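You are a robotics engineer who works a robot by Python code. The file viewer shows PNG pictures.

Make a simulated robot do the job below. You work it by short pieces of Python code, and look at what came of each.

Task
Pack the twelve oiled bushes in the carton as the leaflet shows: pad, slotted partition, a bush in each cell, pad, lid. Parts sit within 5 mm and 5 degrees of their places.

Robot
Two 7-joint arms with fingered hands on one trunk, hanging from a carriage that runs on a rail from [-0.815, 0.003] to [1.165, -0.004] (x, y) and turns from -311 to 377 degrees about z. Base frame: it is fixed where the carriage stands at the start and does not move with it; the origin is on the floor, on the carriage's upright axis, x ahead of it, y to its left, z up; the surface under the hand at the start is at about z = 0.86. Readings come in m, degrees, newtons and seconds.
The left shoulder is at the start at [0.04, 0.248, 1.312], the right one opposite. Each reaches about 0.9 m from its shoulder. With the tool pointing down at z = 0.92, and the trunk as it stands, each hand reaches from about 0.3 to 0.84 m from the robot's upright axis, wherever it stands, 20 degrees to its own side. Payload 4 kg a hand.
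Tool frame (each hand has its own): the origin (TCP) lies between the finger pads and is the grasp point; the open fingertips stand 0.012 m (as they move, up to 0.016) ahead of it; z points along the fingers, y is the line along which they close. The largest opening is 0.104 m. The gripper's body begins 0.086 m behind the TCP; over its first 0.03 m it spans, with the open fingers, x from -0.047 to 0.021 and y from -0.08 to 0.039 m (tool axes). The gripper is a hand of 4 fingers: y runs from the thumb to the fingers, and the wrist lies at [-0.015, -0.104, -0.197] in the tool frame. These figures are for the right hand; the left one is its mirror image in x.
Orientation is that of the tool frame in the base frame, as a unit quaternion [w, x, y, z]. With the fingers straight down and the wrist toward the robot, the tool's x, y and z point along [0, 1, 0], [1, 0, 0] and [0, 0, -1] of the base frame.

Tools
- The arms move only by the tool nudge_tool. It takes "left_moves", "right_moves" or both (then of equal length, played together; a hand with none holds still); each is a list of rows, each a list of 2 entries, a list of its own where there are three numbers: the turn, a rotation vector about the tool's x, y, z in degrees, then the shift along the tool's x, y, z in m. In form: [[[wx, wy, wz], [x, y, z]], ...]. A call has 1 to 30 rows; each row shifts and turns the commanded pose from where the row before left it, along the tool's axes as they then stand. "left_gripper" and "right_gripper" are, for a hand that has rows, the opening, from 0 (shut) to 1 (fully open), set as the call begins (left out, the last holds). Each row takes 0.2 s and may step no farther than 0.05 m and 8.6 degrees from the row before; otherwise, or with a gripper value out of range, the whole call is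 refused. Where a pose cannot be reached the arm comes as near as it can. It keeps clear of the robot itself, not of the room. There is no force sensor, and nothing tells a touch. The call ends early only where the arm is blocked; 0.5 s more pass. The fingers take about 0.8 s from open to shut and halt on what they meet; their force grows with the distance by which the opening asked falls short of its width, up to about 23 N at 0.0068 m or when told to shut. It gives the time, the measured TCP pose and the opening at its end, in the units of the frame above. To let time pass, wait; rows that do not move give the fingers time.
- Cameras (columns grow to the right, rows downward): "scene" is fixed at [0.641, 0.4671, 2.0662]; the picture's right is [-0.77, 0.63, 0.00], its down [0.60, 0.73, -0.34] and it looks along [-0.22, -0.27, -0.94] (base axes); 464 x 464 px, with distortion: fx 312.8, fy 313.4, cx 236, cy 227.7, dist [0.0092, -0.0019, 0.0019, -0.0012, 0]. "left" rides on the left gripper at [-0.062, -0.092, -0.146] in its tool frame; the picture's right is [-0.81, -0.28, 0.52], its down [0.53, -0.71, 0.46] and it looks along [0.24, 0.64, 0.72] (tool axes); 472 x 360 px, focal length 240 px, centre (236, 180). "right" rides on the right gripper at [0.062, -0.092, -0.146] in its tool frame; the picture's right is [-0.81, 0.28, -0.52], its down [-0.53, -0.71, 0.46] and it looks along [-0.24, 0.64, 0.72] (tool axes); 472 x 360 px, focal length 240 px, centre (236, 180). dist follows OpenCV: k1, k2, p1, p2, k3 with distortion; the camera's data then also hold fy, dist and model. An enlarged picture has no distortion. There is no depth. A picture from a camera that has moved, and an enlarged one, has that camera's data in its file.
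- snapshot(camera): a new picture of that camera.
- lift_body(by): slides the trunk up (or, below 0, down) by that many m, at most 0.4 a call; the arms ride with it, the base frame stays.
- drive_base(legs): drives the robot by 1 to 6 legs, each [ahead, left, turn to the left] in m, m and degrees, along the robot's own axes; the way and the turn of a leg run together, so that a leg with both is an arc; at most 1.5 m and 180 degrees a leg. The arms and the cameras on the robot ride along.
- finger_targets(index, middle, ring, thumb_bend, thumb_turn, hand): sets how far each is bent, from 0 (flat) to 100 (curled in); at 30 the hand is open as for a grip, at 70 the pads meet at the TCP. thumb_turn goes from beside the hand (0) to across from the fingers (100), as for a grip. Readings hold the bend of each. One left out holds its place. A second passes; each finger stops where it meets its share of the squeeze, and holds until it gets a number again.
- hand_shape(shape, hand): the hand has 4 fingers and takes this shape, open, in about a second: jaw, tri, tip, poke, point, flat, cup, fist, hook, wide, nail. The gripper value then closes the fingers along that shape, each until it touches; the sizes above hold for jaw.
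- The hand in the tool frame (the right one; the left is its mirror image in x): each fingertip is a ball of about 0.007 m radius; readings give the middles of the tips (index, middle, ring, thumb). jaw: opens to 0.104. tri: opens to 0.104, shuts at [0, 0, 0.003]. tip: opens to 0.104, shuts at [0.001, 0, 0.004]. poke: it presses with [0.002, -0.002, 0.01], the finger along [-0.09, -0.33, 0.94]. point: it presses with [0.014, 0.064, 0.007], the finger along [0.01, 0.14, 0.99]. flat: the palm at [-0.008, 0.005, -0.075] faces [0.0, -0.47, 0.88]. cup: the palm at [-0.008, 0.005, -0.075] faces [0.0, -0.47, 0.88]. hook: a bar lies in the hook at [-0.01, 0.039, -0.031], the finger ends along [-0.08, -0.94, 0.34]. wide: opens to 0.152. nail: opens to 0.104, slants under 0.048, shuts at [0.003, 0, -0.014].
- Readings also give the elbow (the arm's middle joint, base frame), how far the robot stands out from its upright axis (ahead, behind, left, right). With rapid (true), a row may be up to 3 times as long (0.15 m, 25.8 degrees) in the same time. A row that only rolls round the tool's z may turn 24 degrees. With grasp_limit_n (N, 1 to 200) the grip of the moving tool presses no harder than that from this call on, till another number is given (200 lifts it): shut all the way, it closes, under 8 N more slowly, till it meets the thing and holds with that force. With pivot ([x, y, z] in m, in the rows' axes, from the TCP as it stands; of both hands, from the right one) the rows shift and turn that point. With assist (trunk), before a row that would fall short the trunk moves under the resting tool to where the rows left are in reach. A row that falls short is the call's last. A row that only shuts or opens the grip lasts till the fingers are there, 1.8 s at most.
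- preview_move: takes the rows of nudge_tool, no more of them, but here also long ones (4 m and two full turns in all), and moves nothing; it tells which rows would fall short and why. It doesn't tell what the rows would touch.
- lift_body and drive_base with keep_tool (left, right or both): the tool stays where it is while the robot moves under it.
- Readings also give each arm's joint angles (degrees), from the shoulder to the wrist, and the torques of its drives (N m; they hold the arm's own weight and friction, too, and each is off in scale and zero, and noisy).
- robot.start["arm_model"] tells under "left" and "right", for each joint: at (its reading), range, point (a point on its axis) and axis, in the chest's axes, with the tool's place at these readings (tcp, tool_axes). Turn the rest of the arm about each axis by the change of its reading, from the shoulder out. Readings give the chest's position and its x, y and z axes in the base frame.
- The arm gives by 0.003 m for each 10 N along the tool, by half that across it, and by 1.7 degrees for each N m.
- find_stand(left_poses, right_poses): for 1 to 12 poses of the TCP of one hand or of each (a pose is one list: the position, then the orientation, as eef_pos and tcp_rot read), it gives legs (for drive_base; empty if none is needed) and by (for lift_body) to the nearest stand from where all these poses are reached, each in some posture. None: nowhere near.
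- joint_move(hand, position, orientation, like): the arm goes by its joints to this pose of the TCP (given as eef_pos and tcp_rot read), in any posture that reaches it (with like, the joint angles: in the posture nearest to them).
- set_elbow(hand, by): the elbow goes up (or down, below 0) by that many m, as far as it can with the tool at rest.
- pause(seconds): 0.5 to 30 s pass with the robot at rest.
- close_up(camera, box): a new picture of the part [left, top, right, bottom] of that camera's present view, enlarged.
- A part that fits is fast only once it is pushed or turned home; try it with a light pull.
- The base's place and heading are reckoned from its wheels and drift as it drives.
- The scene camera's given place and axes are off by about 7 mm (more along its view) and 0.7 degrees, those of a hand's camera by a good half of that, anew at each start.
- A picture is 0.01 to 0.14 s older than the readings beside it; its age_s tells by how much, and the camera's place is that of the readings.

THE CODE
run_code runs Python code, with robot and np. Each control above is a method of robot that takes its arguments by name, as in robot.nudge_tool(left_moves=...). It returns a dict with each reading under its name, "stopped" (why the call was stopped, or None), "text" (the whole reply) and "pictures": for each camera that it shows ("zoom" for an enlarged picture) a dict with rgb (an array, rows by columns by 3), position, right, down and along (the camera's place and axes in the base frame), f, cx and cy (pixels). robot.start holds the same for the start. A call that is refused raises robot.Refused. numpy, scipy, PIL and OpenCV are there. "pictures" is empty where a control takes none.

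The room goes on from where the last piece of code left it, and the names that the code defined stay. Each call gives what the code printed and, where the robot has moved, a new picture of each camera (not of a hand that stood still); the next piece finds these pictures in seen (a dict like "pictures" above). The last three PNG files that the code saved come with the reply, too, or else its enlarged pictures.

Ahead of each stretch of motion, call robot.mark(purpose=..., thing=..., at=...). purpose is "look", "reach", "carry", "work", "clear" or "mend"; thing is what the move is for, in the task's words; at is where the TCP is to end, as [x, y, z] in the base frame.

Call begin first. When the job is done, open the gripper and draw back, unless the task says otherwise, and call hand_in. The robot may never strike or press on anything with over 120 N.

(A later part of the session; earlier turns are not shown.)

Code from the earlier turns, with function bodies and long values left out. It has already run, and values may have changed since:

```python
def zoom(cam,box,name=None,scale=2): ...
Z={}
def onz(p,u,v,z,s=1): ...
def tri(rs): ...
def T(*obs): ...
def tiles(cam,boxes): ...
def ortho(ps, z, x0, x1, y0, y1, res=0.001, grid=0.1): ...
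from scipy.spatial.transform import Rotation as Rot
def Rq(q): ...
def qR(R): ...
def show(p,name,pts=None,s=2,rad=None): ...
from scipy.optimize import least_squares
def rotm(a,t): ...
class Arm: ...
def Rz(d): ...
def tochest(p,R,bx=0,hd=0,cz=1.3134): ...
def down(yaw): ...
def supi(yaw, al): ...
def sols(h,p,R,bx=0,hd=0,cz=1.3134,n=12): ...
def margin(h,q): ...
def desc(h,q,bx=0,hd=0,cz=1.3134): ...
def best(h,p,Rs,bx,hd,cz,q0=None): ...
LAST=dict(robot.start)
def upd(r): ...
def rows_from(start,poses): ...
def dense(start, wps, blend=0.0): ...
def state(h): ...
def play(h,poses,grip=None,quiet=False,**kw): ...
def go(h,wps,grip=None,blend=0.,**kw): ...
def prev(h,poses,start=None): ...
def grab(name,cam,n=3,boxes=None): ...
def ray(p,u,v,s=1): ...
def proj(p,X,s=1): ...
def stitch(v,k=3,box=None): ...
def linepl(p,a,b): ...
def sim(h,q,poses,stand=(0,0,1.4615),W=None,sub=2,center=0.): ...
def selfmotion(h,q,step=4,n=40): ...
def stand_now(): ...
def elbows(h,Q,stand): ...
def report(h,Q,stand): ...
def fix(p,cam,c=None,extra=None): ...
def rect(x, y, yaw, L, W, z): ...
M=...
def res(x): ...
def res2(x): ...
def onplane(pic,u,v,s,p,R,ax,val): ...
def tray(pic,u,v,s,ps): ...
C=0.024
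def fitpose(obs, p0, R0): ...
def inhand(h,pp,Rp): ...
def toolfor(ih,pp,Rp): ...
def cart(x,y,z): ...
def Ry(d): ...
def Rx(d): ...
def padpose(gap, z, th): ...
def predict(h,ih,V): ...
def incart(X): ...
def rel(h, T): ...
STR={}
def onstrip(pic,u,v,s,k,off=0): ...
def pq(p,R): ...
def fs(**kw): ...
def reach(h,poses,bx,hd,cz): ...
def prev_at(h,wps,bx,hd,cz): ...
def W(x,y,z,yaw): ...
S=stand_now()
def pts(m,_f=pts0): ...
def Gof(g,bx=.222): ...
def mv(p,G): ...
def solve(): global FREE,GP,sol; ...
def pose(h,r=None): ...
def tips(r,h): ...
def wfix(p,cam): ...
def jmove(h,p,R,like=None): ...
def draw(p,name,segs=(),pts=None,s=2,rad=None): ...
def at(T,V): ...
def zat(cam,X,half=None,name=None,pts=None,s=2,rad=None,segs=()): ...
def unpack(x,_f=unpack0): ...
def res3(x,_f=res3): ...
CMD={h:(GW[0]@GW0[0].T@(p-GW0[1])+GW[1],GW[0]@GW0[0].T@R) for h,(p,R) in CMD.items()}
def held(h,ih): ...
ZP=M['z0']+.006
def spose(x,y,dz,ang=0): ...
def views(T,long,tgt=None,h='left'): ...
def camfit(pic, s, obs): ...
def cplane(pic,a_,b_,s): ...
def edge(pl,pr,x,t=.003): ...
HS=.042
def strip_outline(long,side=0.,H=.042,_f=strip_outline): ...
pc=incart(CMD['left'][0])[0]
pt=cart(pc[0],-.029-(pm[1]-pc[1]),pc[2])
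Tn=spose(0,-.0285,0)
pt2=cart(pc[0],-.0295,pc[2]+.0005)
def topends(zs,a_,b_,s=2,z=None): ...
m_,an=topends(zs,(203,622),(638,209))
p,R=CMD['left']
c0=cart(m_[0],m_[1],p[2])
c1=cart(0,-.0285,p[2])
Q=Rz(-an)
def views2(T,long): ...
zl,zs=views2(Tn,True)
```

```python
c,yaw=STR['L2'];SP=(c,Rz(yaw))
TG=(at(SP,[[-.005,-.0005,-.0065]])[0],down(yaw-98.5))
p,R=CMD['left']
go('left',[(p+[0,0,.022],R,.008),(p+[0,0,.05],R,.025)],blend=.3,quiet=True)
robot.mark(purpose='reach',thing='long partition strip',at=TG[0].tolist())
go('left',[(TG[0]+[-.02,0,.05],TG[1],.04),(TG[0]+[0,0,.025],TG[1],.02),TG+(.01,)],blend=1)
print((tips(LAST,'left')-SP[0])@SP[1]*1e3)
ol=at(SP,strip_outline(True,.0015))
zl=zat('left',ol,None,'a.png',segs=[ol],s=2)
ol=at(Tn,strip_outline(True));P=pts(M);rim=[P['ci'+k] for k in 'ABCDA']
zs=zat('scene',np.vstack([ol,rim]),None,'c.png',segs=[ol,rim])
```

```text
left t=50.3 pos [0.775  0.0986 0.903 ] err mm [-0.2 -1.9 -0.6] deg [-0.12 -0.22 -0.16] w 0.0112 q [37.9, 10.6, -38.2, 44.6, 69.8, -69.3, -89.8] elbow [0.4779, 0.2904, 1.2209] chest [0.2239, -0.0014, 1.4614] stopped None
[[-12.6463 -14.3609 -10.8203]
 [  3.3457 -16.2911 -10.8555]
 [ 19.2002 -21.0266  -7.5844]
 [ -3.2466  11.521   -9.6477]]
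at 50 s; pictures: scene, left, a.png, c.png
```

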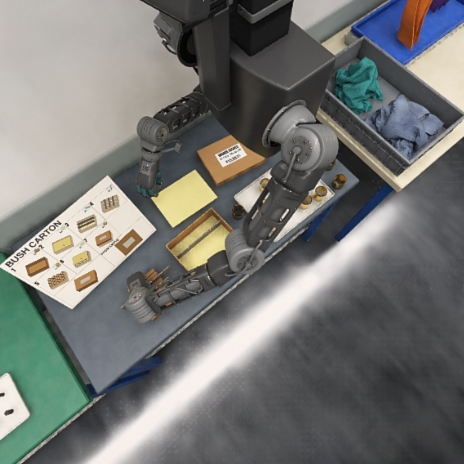

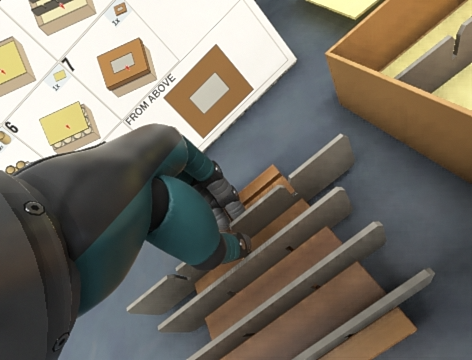

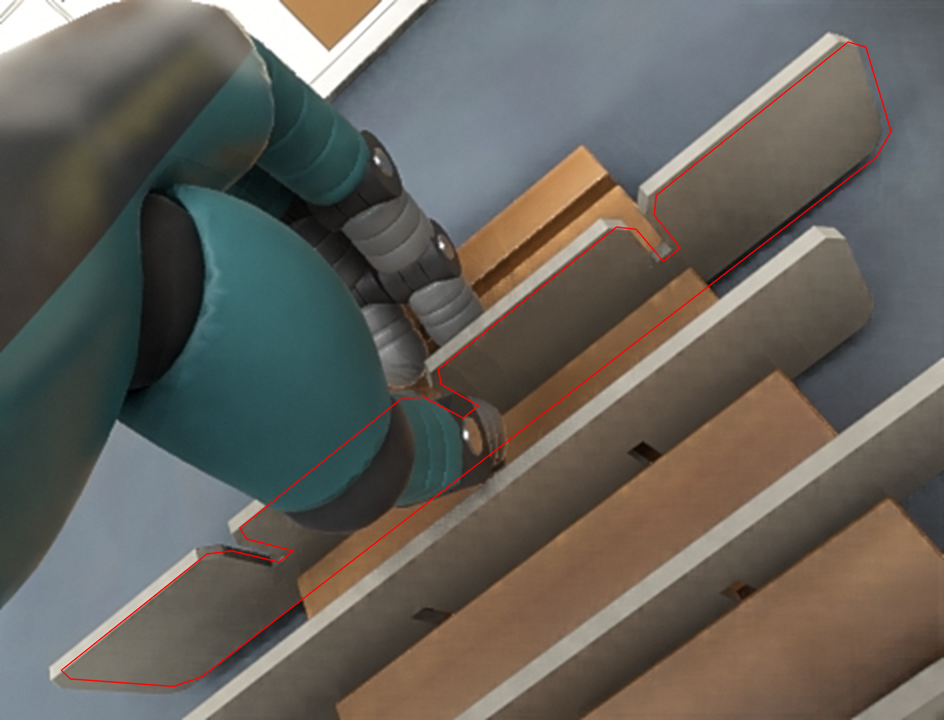

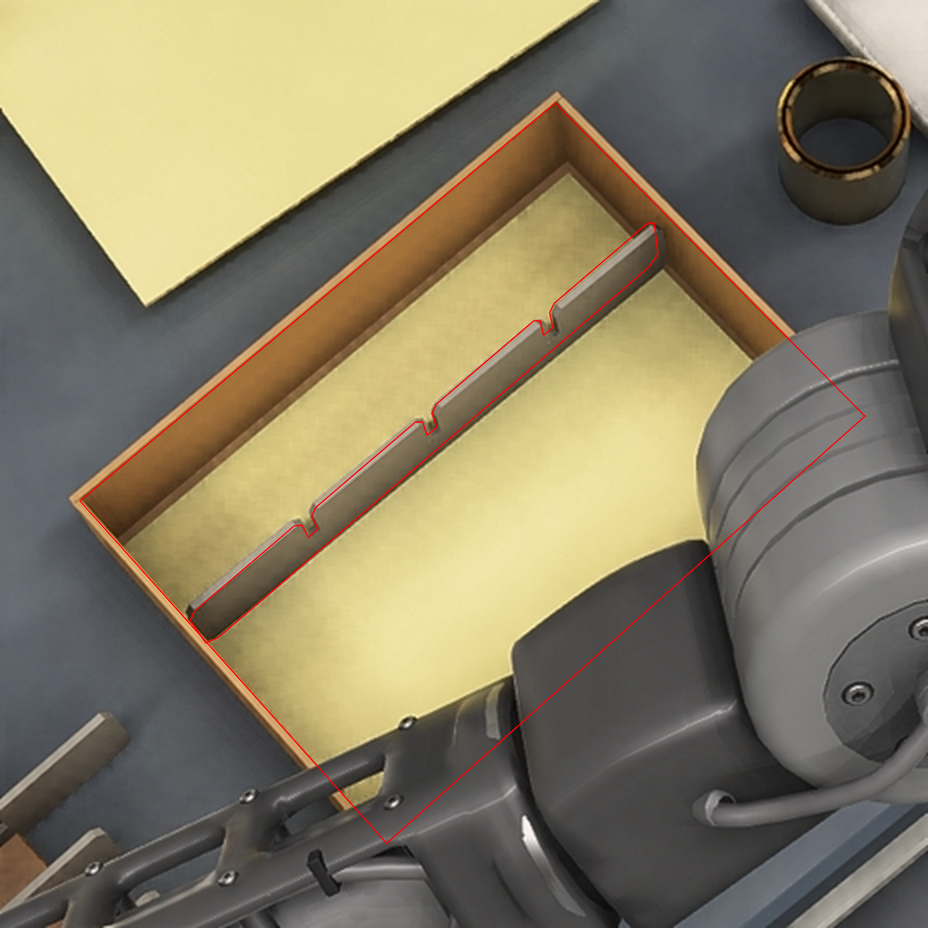

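```python
p,R=CMD['left']
play('left',[(p+[0,.0015,0],R)],grip=0,grasp_limit_n=3);print(LAST['left_fingertips'])
IH=inhand('left',*SP);print(IH)
T1=toolfor(IH,*spose(0,.0285,.072));T2=toolfor(IH,*spose(0,.0285,.062))
robot.mark(purpose='carry',thing='long partition strip',at=(T2[0]-[0,0,.062]).tolist())
p,R=CMD['left']
go('left',[(p+[0,0,.024],R,.008),(p+[0,0,.072],R,.025),T1+(.035,),T2+(.01,)],blend=.7);print(LAST['left_fingertips'])
zl,zr,zs=views(held('left',IH),True)
```

```text
left t=50.9 pos [0.7748 0.1011 0.9026] err mm [-0.4 -0.9 -1. ] deg [-0.12 -0.11 -0.16] w 0.0001 q [37.8, 10.8, -38.1, 44.7, 69.9, -69.4, -89.8] elbow [0.4773, 0.2902, 1.2195] chest [0.2239, -0.0015, 1.4614] stopped None
[[-0.0059, 0.0082, 0.0052], [0.0102, 0.0058, 0.005], [0.0272, 0.0065, -0.0002], [0.0001, -0.0086, 0.0046]]
(array([ 0.0053, -0.0007, -0.0075]), array([[ 0.9886, -0.1506,  0.0021],
       [-0.1506, -0.9886,  0.0019],
       [ 0.0018, -0.0022, -1.    ]]))
left t=54.3 pos [0.5106 0.1308 0.9615] err mm [ 1.5 -0.9 -1.5] deg [-0.   -0.11  0.  ] w 0.0001 q [-4.9, 43.6, -34.2, 116.8, 63.3, -64.2, -61.1] elbow [0.266, 0.4558, 1.2152] chest [0.2239, -0.0014, 1.4614] stopped None
[[-0.0068, 0.0069, 0.0052], [0.0115, 0.0057, 0.0041], [0.0286, 0.0008, -0.0005], [0.0003, -0.0097, 0.0033]]
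at 54 s; pictures: scene, left, a.png, b.png, c.png
```

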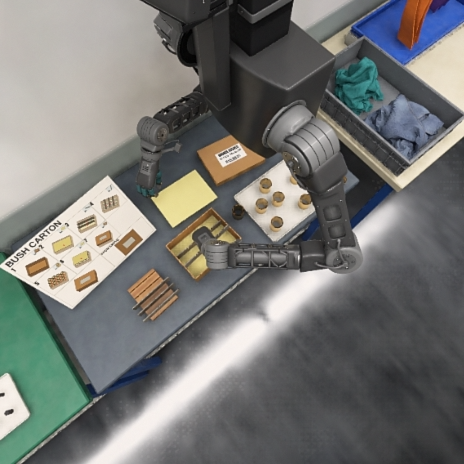

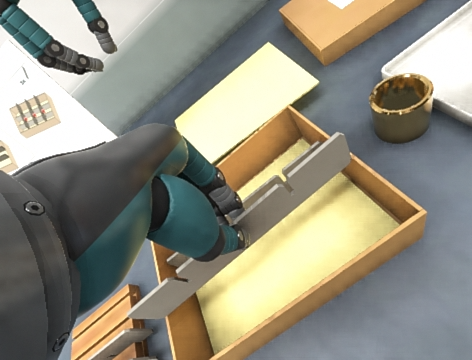

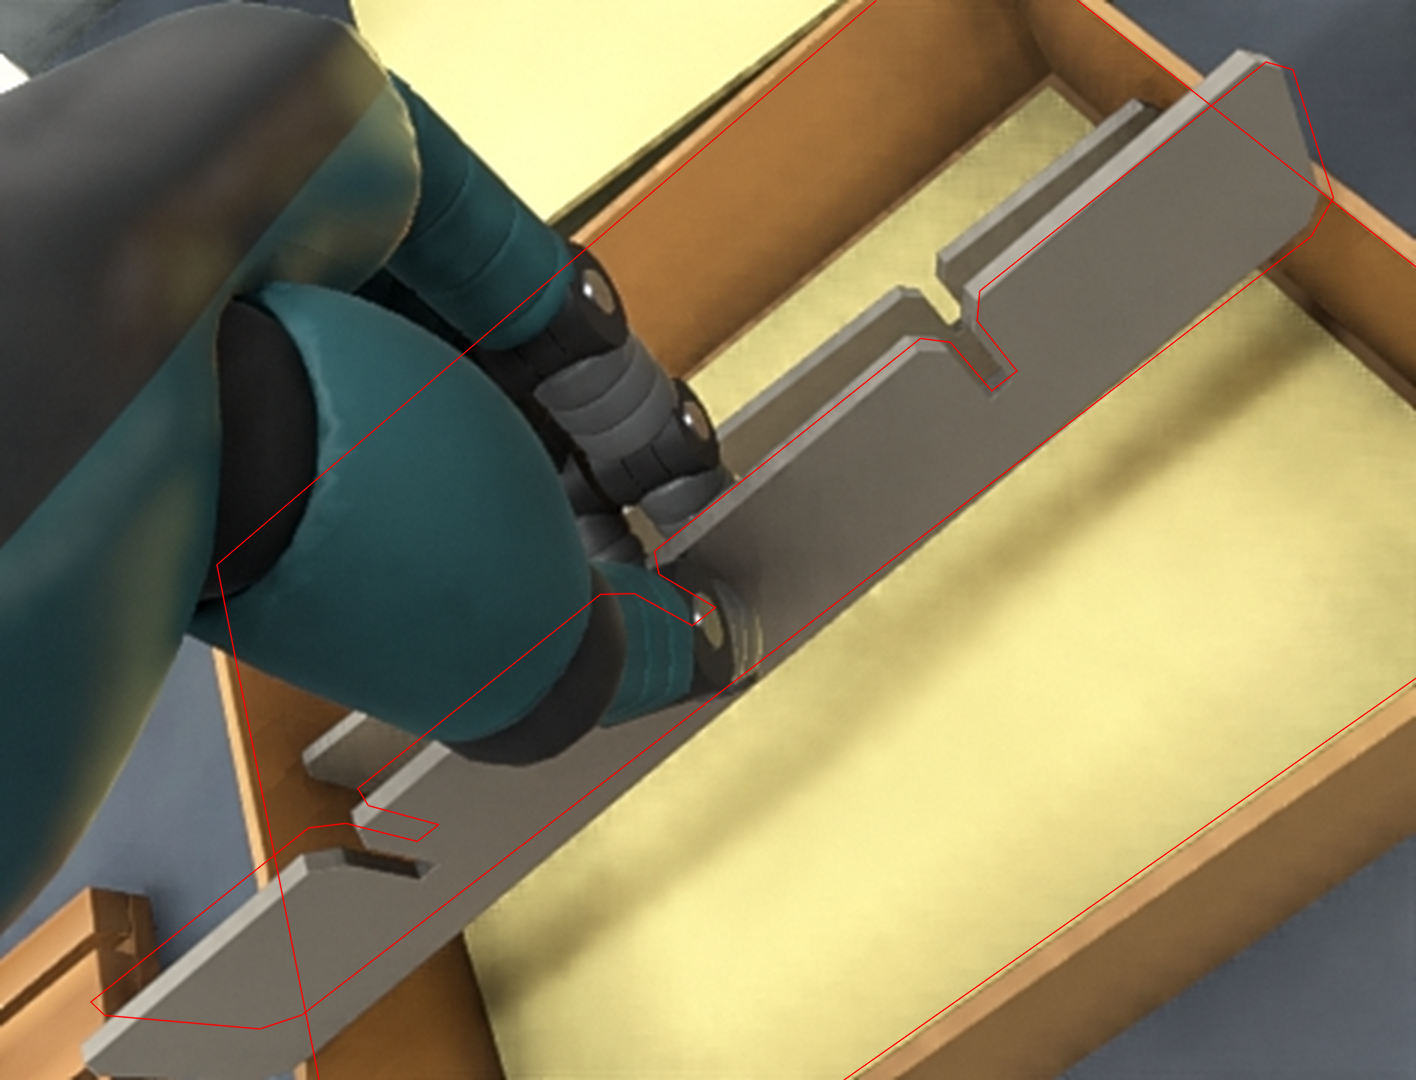

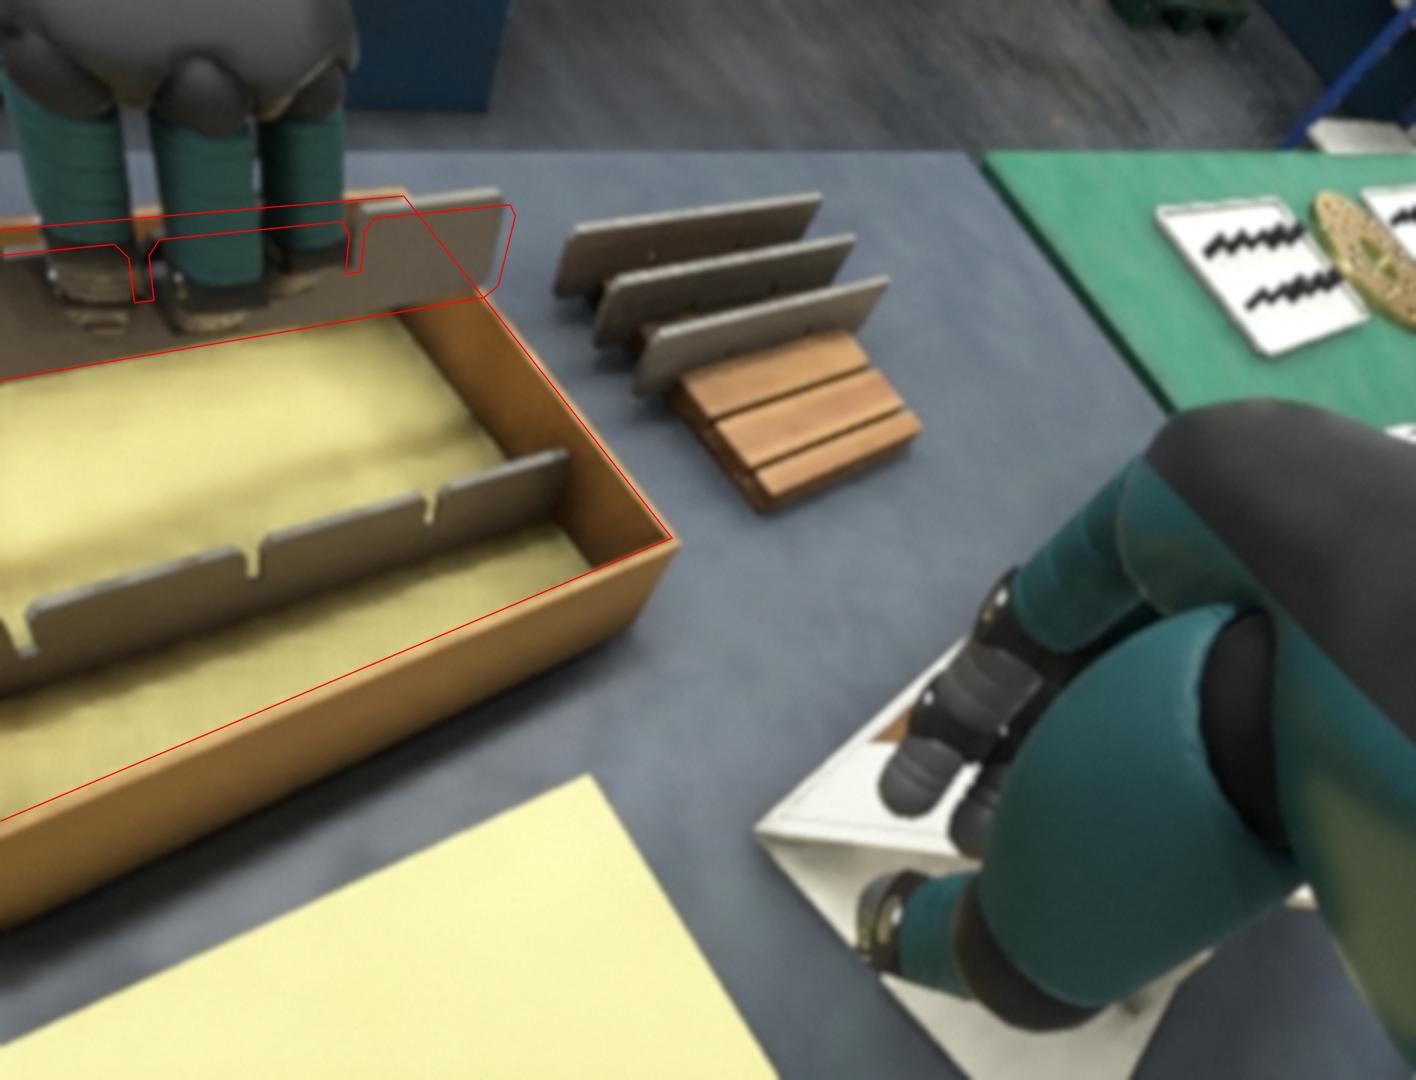

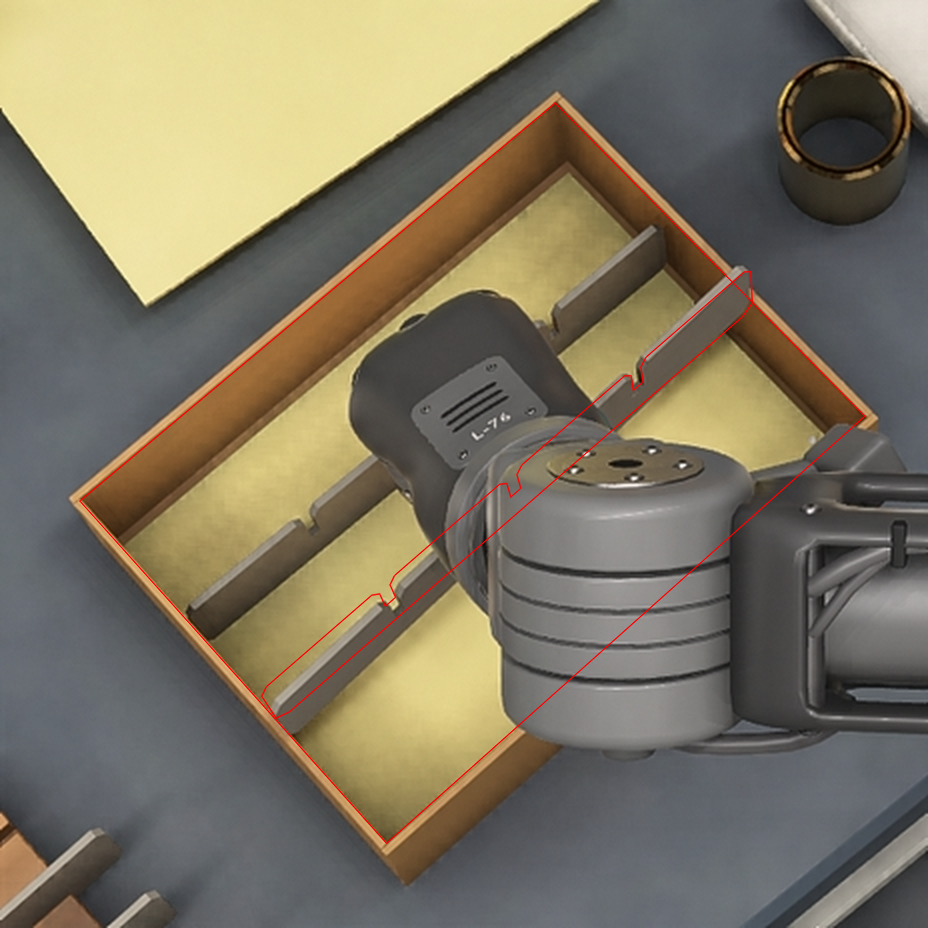

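```python
def fitpose(obs,p0,R0,lines=()):
    def f(x):
        R=Rot.from_rotvec(x[3:]).as_matrix()@R0
        r=[proj(pc,x[:3]+R@np.array(X),s)[0]-[u,v] for pc,s,X,u,v in obs]
        for pc,s,X0,X1,u,v in lines:
            a_,b_=proj(pc,[x[:3]+R@np.array(X0),x[:3]+R@np.array(X1)],s);t=(b_-a_)/np.linalg.norm(b_-a_);r.append([t[0]*(v-a_[1])-t[1]*(u-a_[0])])
        return np.concatenate(r)
    so=least_squares(f,np.r_[p0,0,0,0],loss='soft_l1',f_scale=2,x_scale='jac')
    print('res',np.round(so.fun,1));return so.x[:3],Rot.from_rotvec(so.x[3:]).as_matrix()@R0
def X_(x,z=0):return (x/1000,0,z/1000)
bl=lambda sd:((-.08,sd*.0015,-HS),(.08,sd*.0015,-HS))
o=[(zl,3,X_(-108),1247,57),(zl,3,X_(-62),969,294),(zl,3,X_(-52),913,343),(zl,3,X_(52),355,811),(zl,3,X_(62),299,861),(zl,3,X_(108),87,1050),(zr,3,X_(108),497,191),(zr,3,X_(62),366,206),
(zs,2,X_(-108),737,269),(zs,2,X_(-62),639,360),(zs,2,X_(-52),617,379),(zs,2,X_(52),400,592),(zs,2,X_(62),378,611),(zs,2,X_(108),276,707)]
ln=[(zl,3)+bl(1)+uv for uv in [(1280,252),(760,676),(465,930)]]+[(zr,3)+bl(-1)+uv for uv in [(0,381),(400,312)]]
Tn=fitpose(o,*held('left',IH),lines=ln);print(incart(Tn[0]),Rot.from_matrix(Tn[1]).as_euler('ZYX',degrees=True));IH=inhand('left',*Tn);print(IH)
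topends(zs,(276,707),(737,269),z=Tn[0][2]);topends(zs,(192,608),(654,229))
```

```text
res [-1.1  0.2  0.1  0.2 -1.6  0.7  1.   8.2  7.6  0.5  0.5 -0.9  4.5 -2.1  3.1 -1.4  0.4  0.6  3.6 -1.5  4.7 -0.9 -0.5 -5.5 -0.4 -3.9 -0.4 -4.3 -1.1  4.7 -2.3
 -0.4  8.8]
[[0.0027 0.03   0.9696]] [ 6.0216  0.1198 -0.9066]
(array([ 0.0062, -0.0033, -0.0081]), array([[ 0.9821, -0.1883,  0.0032],
       [-0.1882, -0.982 , -0.0141],
       [ 0.0058,  0.0133, -0.9999]]))
ends [111.4469  35.3748] [-105.3469   25.5076] mid [ 3.05   30.4412] ang 2.6059777241145894
ends [107.7877 -29.7624] [-108.2676  -24.9277] mid [ -0.24  -27.345] ang -1.2818782566947977
at 54 s; pictures: none, as the robot has not moved
```

```python
Tn=(cart(.0030,.0303,.9696),Rz(M['cyaw']+2.5)@Rx(-.7));IH=inhand('left',*Tn)
T3=toolfor(IH,*spose(-.0002,.0288,.058,-.3));T4=toolfor(IH,*spose(-.0002,.0288,.0008,-.3))
T4c=rel('left',T4)
go('left',[rel('left',T3)+(.003,3),(T4c[0]+[0,0,.008],T4c[1],.018),T4c+(.005,)],blend=.5)
Tn=spose(0,.0285,0);zl,zs=views2(Tn,True)
zr=zat('right',at(Tn,[[.09,0,-.02]]),45,'b.png',segs=[at(Tn,strip_outline(True,-.0015))])
```

```text
left t=56.1 pos [0.5055 0.1279 0.9021] err mm [-0.4 -2.5 -0.7] deg [-0.12 -0.08  0.05] w 0.0001 q [-4.2, 39.2, -37.6, 106.7, 62.4, -61.4, -69.7] elbow [0.2688, 0.4372, 1.2] chest [0.2235, -0.0003, 1.461] stopped None
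at 56 s; pictures: scene, left, a.png, c.png, b.png
```

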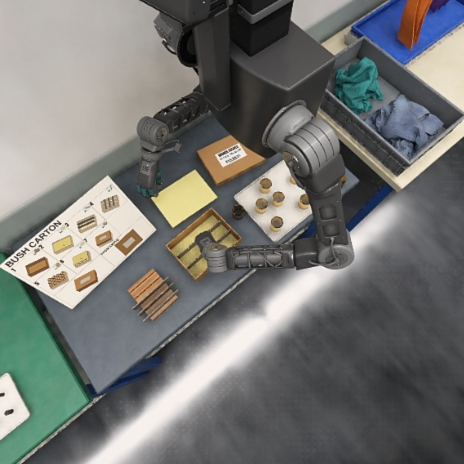

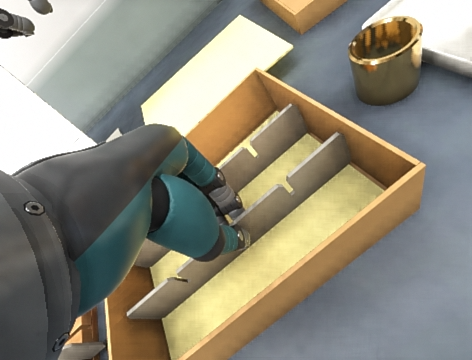

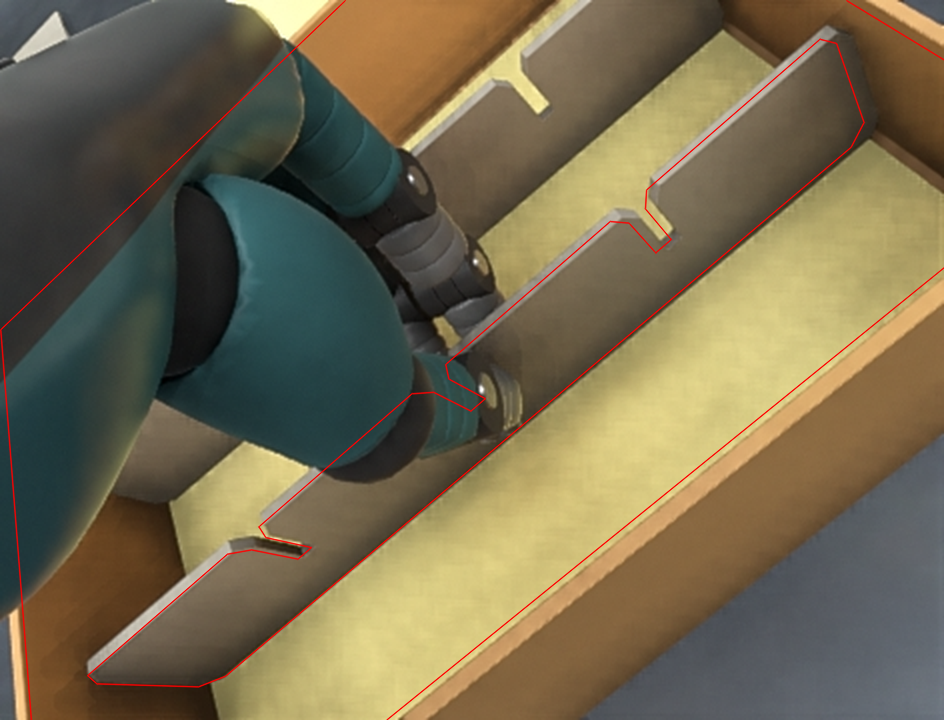

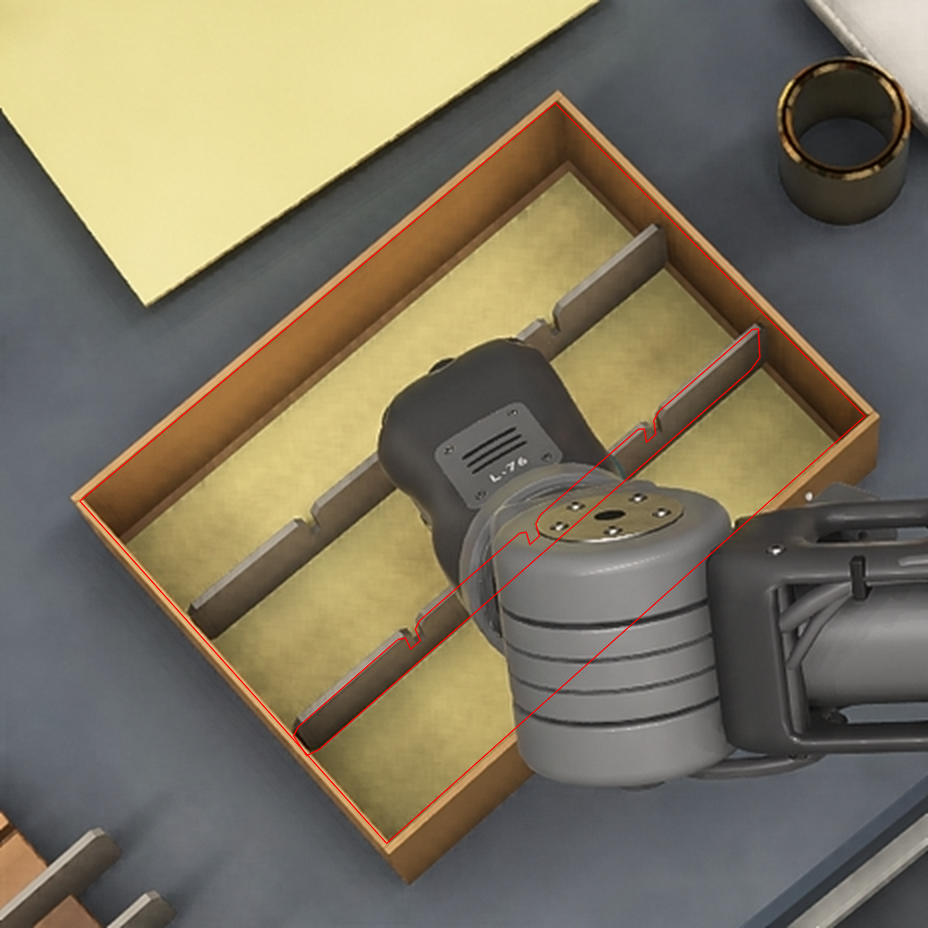

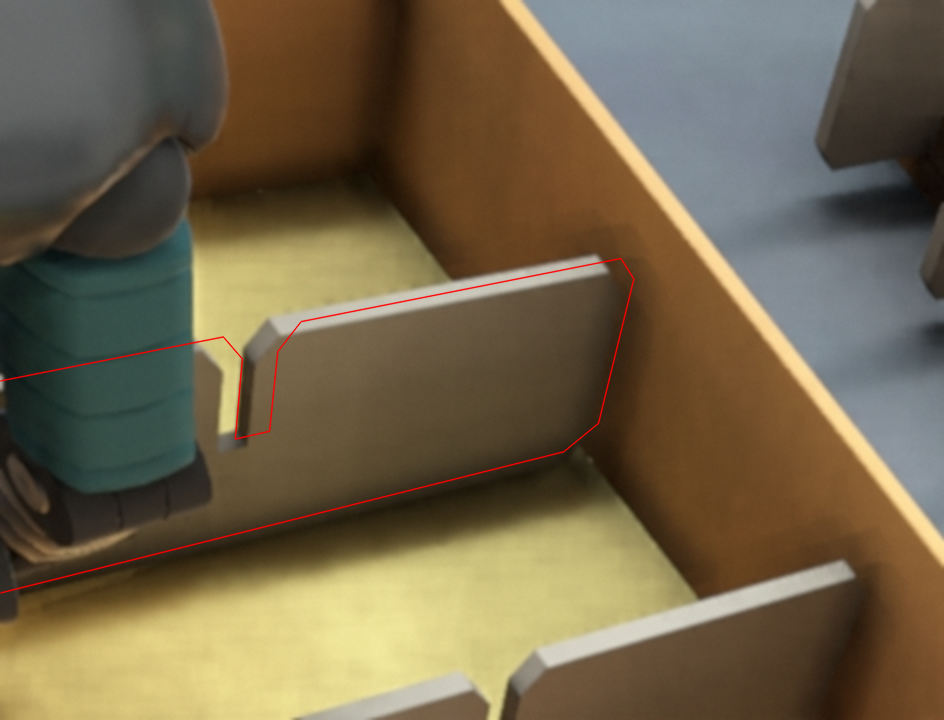

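```python
from scipy.ndimage import map_coordinates,gaussian_filter
def prof(pic,X,tang,win,step=.25,avg=2):
    a_,b_=proj(pic,[X,X+tang*1e-3]);t=(b_-a_)/np.linalg.norm(b_-a_);n=np.array([-t[1],t[0]])
    ds=np.arange(-win,win+1e-6,step);g=a_[None,None]+ds[:,None,None]*n+np.arange(-avg,avg+1)[None,:,None]*t
    H,W=pic['rgb'].shape[:2]
    if g.min()<0 or g[...,0].max()>W-1 or g[...,1].max()>H-1:return None
    if 'fl' not in pic:pic['fl']=gaussian_filter(pic['rgb'].astype(float),(.6,.6,0))
    v=np.stack([map_coordinates(pic['fl'][...,c],[g[...,1],g[...,0]],order=1).mean(1) for c in range(3)],1)
    return a_,n,ds,v
def edgepts(pic,X0,X1,n,win,feat,side=None):
    # finds, along the line's normal, the steepest rise of feat(rgb) toward the 3-D direction 'side'
    out=[];X0=np.array(X0);X1=np.array(X1);t=(X1-X0)/np.linalg.norm(X1-X0)
    for s in (np.arange(n)+.5)/n:
        X=X0+(X1-X0)*s;r=prof(pic,X,t,win)
        if r is None:continue
        a_,nn,ds,v=r;g=np.gradient(feat(v),ds)
        g=np.abs(g) if side is None else g*np.sign((proj(pic,X+side*1e-3)[0]-a_)@nn)
        i=int(np.argmax(g))
        if 1<i<len(g)-2:
            lo,hi=max(0,i-4),min(len(g),i+5);w=np.maximum(g[lo:hi]-.5*g[i],0)
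            if w.sum()>0:out.append((a_+nn*(w@ds[lo:hi]/w.sum()),g[i],s))
    return out
lum=lambda v:v@[.4,.45,.15]
warm=lambda v:v[:,0]-v[:,2]
def linedist(pic,X0,X1,uv):
    a_,b_=proj(pic,[X0,X1]);t=(b_-a_)/np.linalg.norm(b_-a_);return t[0]*(uv[1]-a_[1])-t[1]*(uv[0]-a_[0])
def fitcarton(zs,apply=True):
    x=np.array([M['cx'],M['cy'],M['cyaw']])
    for win in (6,3):
        cs=lambda x:rect(*x,M['cL'],M['cW'],M['z0']+M['cH']);c=cs(x);cen=c.mean(0);ob=[]
        for i in range(4):
            X0,X1=c[i],c[(i+1)%4];inw=cen-(X0+X1)/2;inw/=np.linalg.norm(inw)
            ob+=[(i,e[0]) for e in edgepts(zs,X0+(X1-X0)*.04,X1+(X0-X1)*.04,30,win,lambda v:v[:,0],inw) if e[1]>10]
        f=lambda x:np.array([linedist(zs,cs(x)[i],cs(x)[(i+1)%4],uv) for i,uv in ob])
        so=least_squares(f,x,loss='cauchy',f_scale=.4,x_scale=[1e-3,1e-3,.3]);x=so.x
    print('carton',x,'shift mm',np.round((x[:2]-[M['cx'],M['cy']])*1e3,2),'side medians',[(sum(1 for j,_ in ob if j==i),np.round(np.median([r for r,(j,_) in zip(so.fun,ob) if j==i] or [0]),2)) for i in range(4)])
    if apply:M['cx'],M['cy'],M['cyaw']=x
    return x
x_start=fitcarton(fix(Z['carton'],'scene'),False)
zs=zat('scene',rim);x_now=fitcarton(zs,False)
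print('moved',(x_now-x_start)*[1e3,1e3,1])
COFF=np.array([M['cx'],M['cy'],M['cyaw']])-x_start;print(COFF)
```

```text
carton [0.5164 0.1039 3.7698] shift mm [0.02 0.35] side medians [(30, np.float64(-1.07)), (30, np.float64(0.05)), (30, np.float64(-0.14)), (30, np.float64(0.07))]
carton [0.5153 0.1032 3.7618] shift mm [-1.12 -0.36] side medians [(30, np.float64(-0.04)), (30, np.float64(0.04)), (16, np.float64(-1.21)), (30, np.float64(0.05))]
moved [-1.1408 -0.7093 -0.0081]
[-0.     -0.0003  0.0604]
at 56 s; pictures: 389_zoom.png
```

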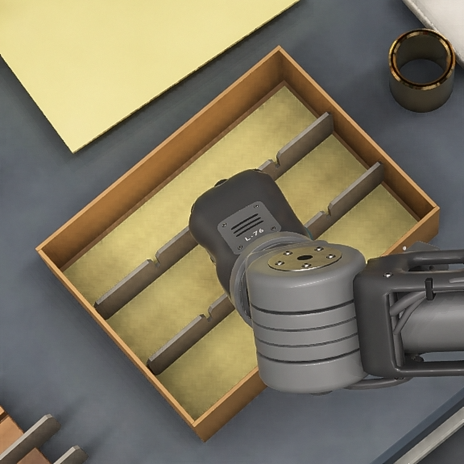

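```python
def fitcarton(zs,apply=True):
    x=np.array([M['cx'],M['cy'],M['cyaw'],M['cL']-.003,M['cW']-.003])
    for win in (5,3):
        cs=lambda x:rect(*x,M['z0']+M['cH']);c=cs(x);cen=c.mean(0);ob=[]
        for i in range(4):
            X0,X1=c[i],c[(i+1)%4];inw=cen-(X0+X1)/2;inw/=np.linalg.norm(inw);Y0,Y1=X0+(X1-X0)*.04,X1+(X0-X1)*.04
            eo={e[2]:e for e in edgepts(zs,Y0-inw*.0015,Y1-inw*.0015,30,win,lambda v:v[:,0],inw)};ei={e[2]:e for e in edgepts(zs,Y0+inw*.0015,Y1+inw*.0015,30,win,lambda v:v[:,0],-inw)}
            ob+=[(i,(eo[s][0]+ei[s][0])/2) for s in eo if s in ei and min(eo[s][1],ei[s][1])>5 and 2.5<np.linalg.norm(eo[s][0]-ei[s][0])*1700/zs['f']<6.5]
        f=lambda x:np.r_[[linedist(zs,cs(x)[i],cs(x)[(i+1)%4],uv) for i,uv in ob],(x[3:]-[M['cL']-.003,M['cW']-.003])*500]
        so=least_squares(f,x,loss='cauchy',f_scale=.4,x_scale=[1e-3,1e-3,.3,1e-3,1e-3]);x=so.x
    print('carton',x,'shift mm',np.round((x[:2]-[M['cx'],M['cy']])*1e3,2),'n',[sum(1 for j,_ in ob if j==i) for i in range(4)],'rms',np.round(np.median(np.abs(so.fun)),2))
    if apply:M['cx'],M['cy'],M['cyaw']=x[:3]
    return x
x_start=fitcarton(fix(Z['carton'],'scene'),False);x_now=fitcarton(zs)
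def ridge(pic,X0,X1,n=12,win=6,t=.003):
    X0=np.array(X0);X1=np.array(X1);sd=np.cross(X1-X0,[0,0,1]);sd/=np.linalg.norm(sd);blue=lambda v:v[:,2]
    e1={e[2]:e for e in edgepts(pic,X0-sd*t/2,X1-sd*t/2,n,win,blue,sd)};e2={e[2]:e for e in edgepts(pic,X0+sd*t/2,X1+sd*t/2,n,win,blue,-sd)}
    w0=np.linalg.norm(np.subtract(*proj(pic,[X0,X0+sd*t])))
    return [(e1[s][0]+e2[s][0])/2 for s in e1 if s in e2 and min(e1[s][1],e2[s][1])>4 and .6*w0<np.linalg.norm(e1[s][0]-e2[s][0])<1.5*w0]
def longline(pic,y,z=None,win=6):
    z=z or ZP+HS;o=[]
    for xa,xb in [(-.105,-.064),(-.05,-.007),(.007,.05),(.064,.105)]:
        q=np.array([incart(onz(pic,*uv,z))[0] for uv in ridge(pic,cart(xa,y,z),cart(xb,y,z),win=win)])
        o.append((round(np.median(q[:,0])*1e3),round(float(np.median(q[:,1])*1e3),1),len(q)) if len(q) else None)
    return o
print(longline(zs,-.0285),longline(zs,.0285))
Tn=spose(0,.0285,0);zs=zat('scene',at(Tn,[[.05,0,0],[.12,0,0]]),20,'a.png',segs=[at(Tn,strip_outline(True))]);zs2=zat('scene',at(Tn,[[-.05,0,0],[-.12,0,0]]),20,'b.png',segs=[at(Tn,strip_outline(True))])
```

```text
carton [0.5164 0.1036 3.7729 0.2279 0.1711] shift mm [0.04 0.04] n [30, 30, 30, 30] rms 0.03
carton [0.5152 0.1037 3.7637 0.2279 0.1712] shift mm [-1.14  0.14] n [30, 30, 13, 30] rms 0.03
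[(-84, -26.2, 12), (-46, -26.6, 2), (39, -28.3, 6), (84, -29.5, 12)] [(-84, 28.6, 12), (-39, 28.7, 6), (39, 27.8, 6), (84, 27.3, 12)]
at 56 s; pictures: a.png, b.png
```

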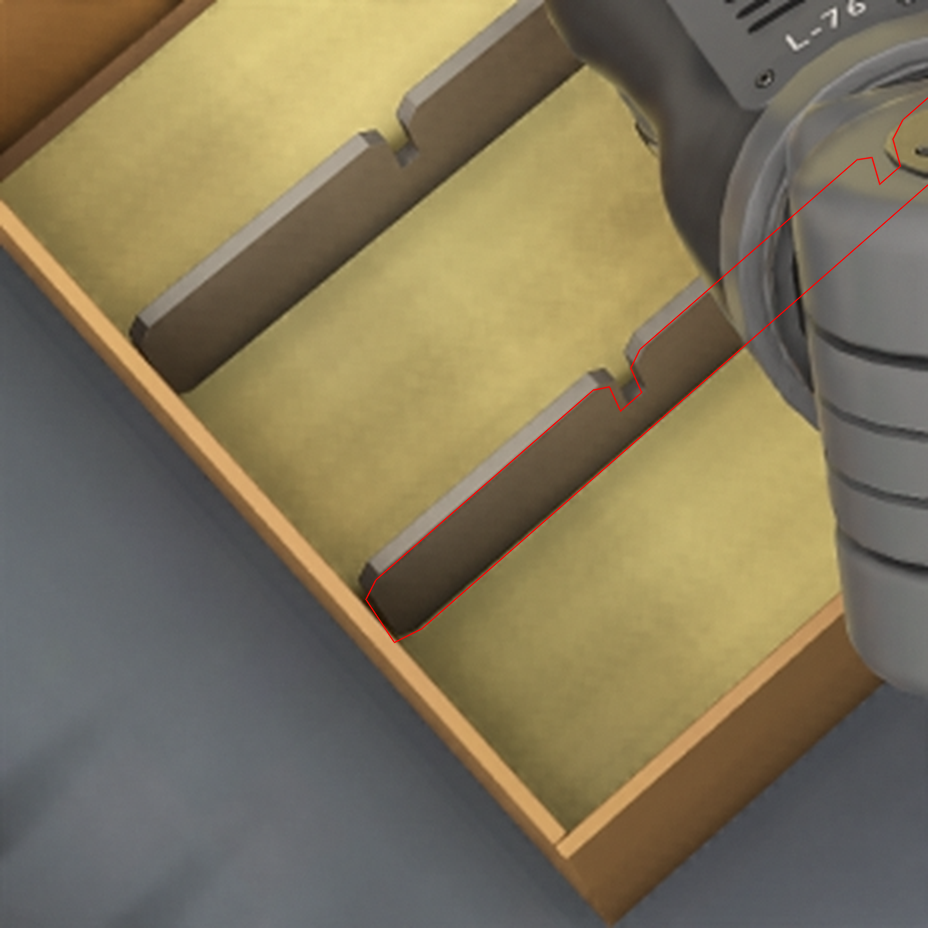

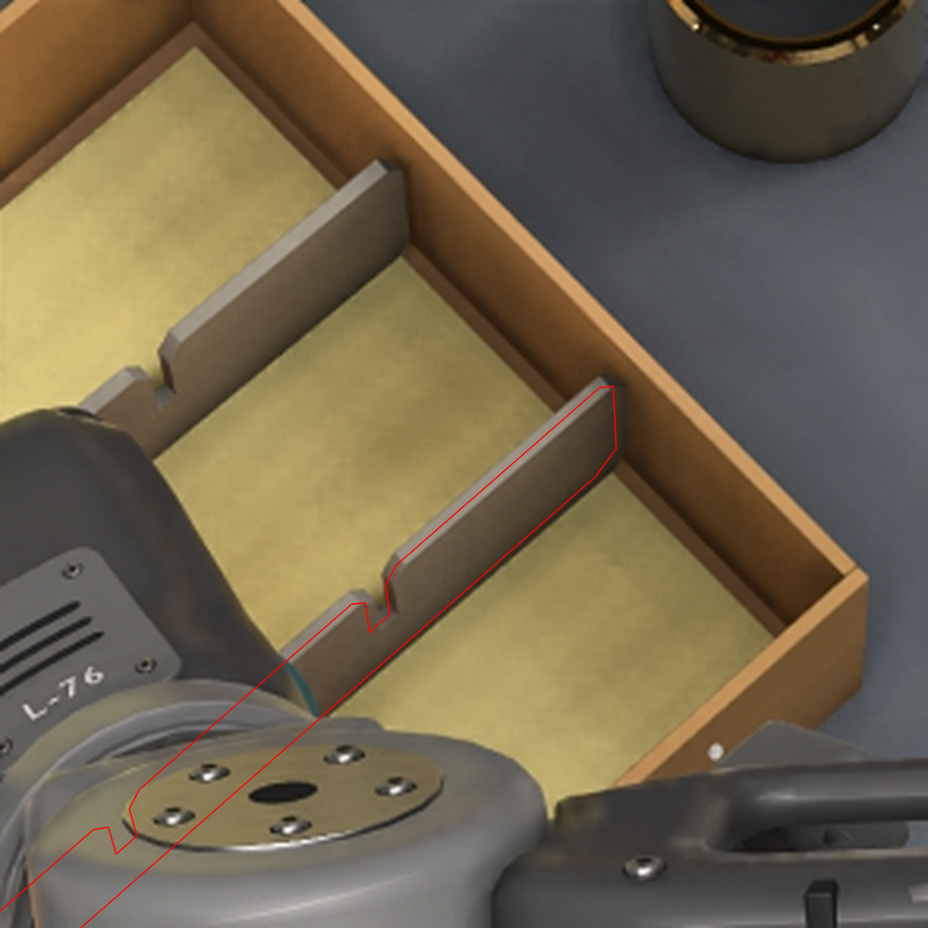

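```python
Lin,Win=.225,.168;M['cW']=.174;M['cL']=.231
ex_=Rz(M['cyaw'])@[1,0,0];ey_=Rz(M['cyaw'])@[0,1,0]
p,R=CMD['left']
play('left',[(p+.0007*ex_+.0008*ey_+[0,0,-.0017],R)]);print(incart(held('left',IH)[0]))
robot.mark(purpose='clear',thing='long partition strip',at=(CMD['left'][0]+[0,0,.06]).tolist())
play('left',[CMD['left']],grip=0.12)
P=pts(M);rim=[P['ci'+k] for k in 'ABCDA']
zl,zs=views2(Tn,True);print(longline(zs,-.0285),longline(zs,.0285));fitcarton(zs)
```

```text
left t=56.6 pos [0.5067 0.1292 0.9019] err mm [ 0.2 -2.   0.8] deg [-0.13 -0.2   0.05] w 0.0001 q [-4.3, 39.3, -37.5, 106.6, 62.5, -61.3, -69.9] elbow [0.268, 0.4356, 1.1961] chest [0.2235, -0.0002, 1.461] stopped None
[[0.0002 0.0283 0.91  ]]
left t=57.5 pos [0.5056 0.1312 0.8993] err mm [-0.9 -0.  -1.8] deg [-0.13 -0.2   0.05] w 0.0103 q [-4.3, 39.3, -37.6, 106.4, 62.5, -61.2, -70.0] elbow [0.2653, 0.4401, 1.1975] chest [0.2235, -0.0003, 1.4609] stopped None
[(-84, -26.3, 12), (-43, -27.4, 4), (41, -28.3, 5), (84, -29.5, 12)] [(-84, 29.7, 12), (-41, 29.8, 5), (39, 29.0, 6), (84, 28.4, 12)]
carton [0.5152 0.1037 3.7702 0.228  0.1712] shift mm [-0.02  0.02] n [30, 30, 14, 30] rms 0.03
at 58 s; pictures: scene, left, a.png, c.png
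```

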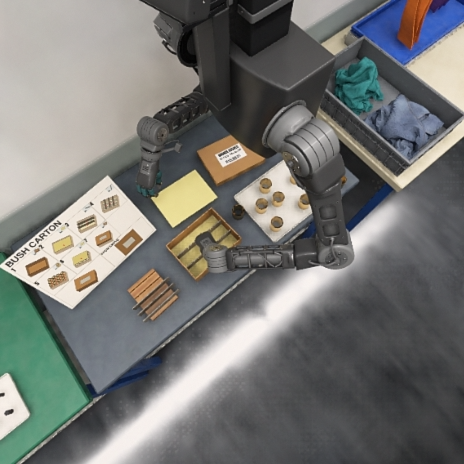

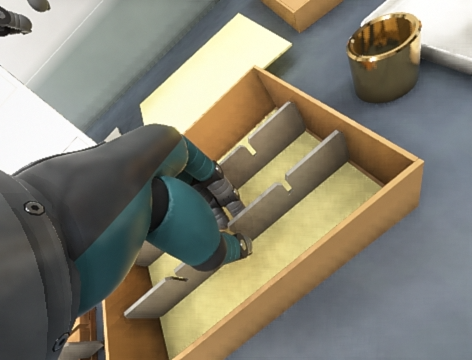

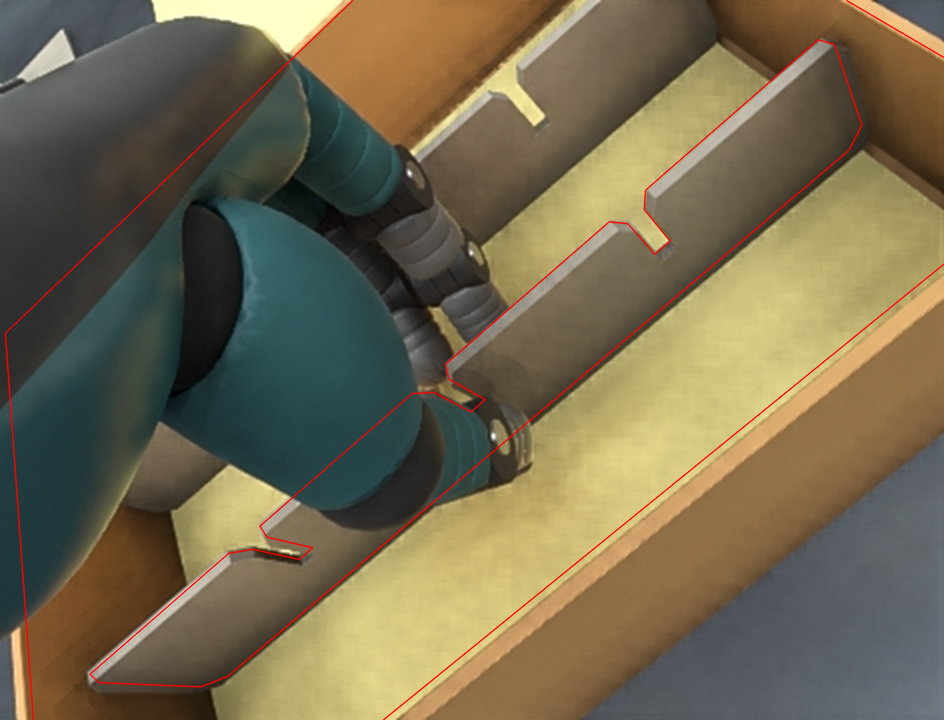

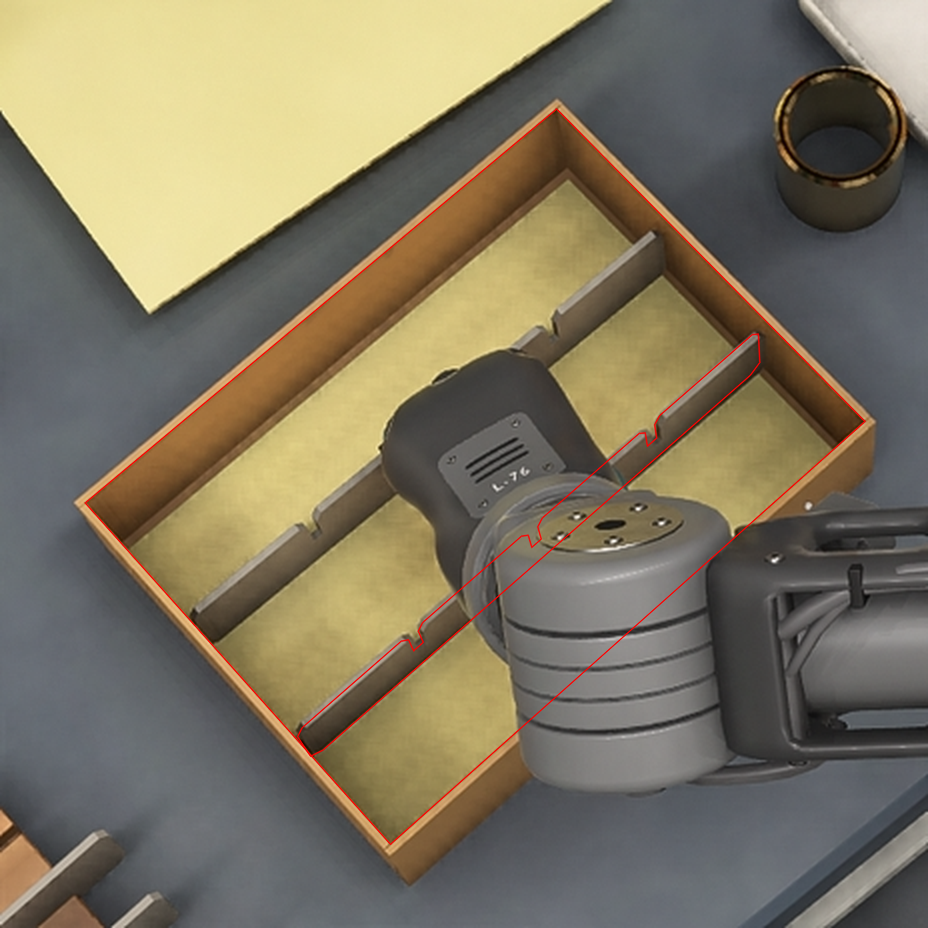

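```python
def pick_short(k):
    global SP,IH,TG
    c,yaw=STR[k];SP=(c,Rz(yaw))
    TG=(at(SP,[[-.0075,.0003,-.0045]])[0],down(yaw-99))
    p,R=CMD['left']
    robot.mark(purpose='reach',thing='short partition strip',at=TG[0].tolist())
    up=p+[0,0,.05];up[2]=max(up[2],.95)
    d=dense(CMD['left'],[(p+[0,0,.02],R,.008),(up,R,.025),(TG[0]+[-.02,0,.045],TG[1],.04,8),(TG[0]+[0,0,.022],TG[1],.02),TG+(.01,)],.7)
    print(report('left',sim('left',LAST['left_joint angles'],d,S,center=C),S))
    play('left',d)
    print((tips(LAST,'left')-SP[0])@SP[1]*1e3)
    ol=at(SP,strip_outline(False,.0015))
    zat('left',ol,None,'a.png',segs=[ol],s=2)
    zs=zat('scene',rim,None,'c.png',segs=[rim]);print(longline(zs,-.0285),longline(zs,.0285));fitcarton(zs)
pick_short('S1')
```

```text
min elbow y 0.317 z 1.202, min margin 30 at 3 [ -2  44 -39 114  64 -62 -63]; end [ 37  16 -42  48  75 -70 -90] elbow [0.47 0.32 1.23]
left t=61.0 pos [0.7697 0.1288 0.9059] err mm [-0.9 -2.   0.3] deg [ 0.23 -0.01 -0.15] w 0.0109 q [36.4, 14.5, -37.8, 48.3, 71.1, -71.2, -90.4] elbow [0.4711, 0.3101, 1.2207] chest [0.2235, -0.0003, 1.4609] stopped None
[[-17.4136 -13.7786  -9.3737]
 [ -0.0824 -17.4862  -8.2806]
 [ 17.1741 -19.7735  -4.7818]
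 [ -5.7673  11.9895  -7.366 ]]
[(-84, -26.3, 12), (-28, -27.0, 12), (29, -28.2, 12), (84, -29.5, 12)] [(-84, 28.7, 12), (-28, 28.5, 12), (28, 28.1, 12), (84, 27.4, 12)]
carton [0.5152 0.1038 3.7696 0.228  0.1714] shift mm [-0.01  0.12] n [30, 29, 21, 30] rms 0.03
at 61 s; pictures: scene, left, a.png, c.png
```

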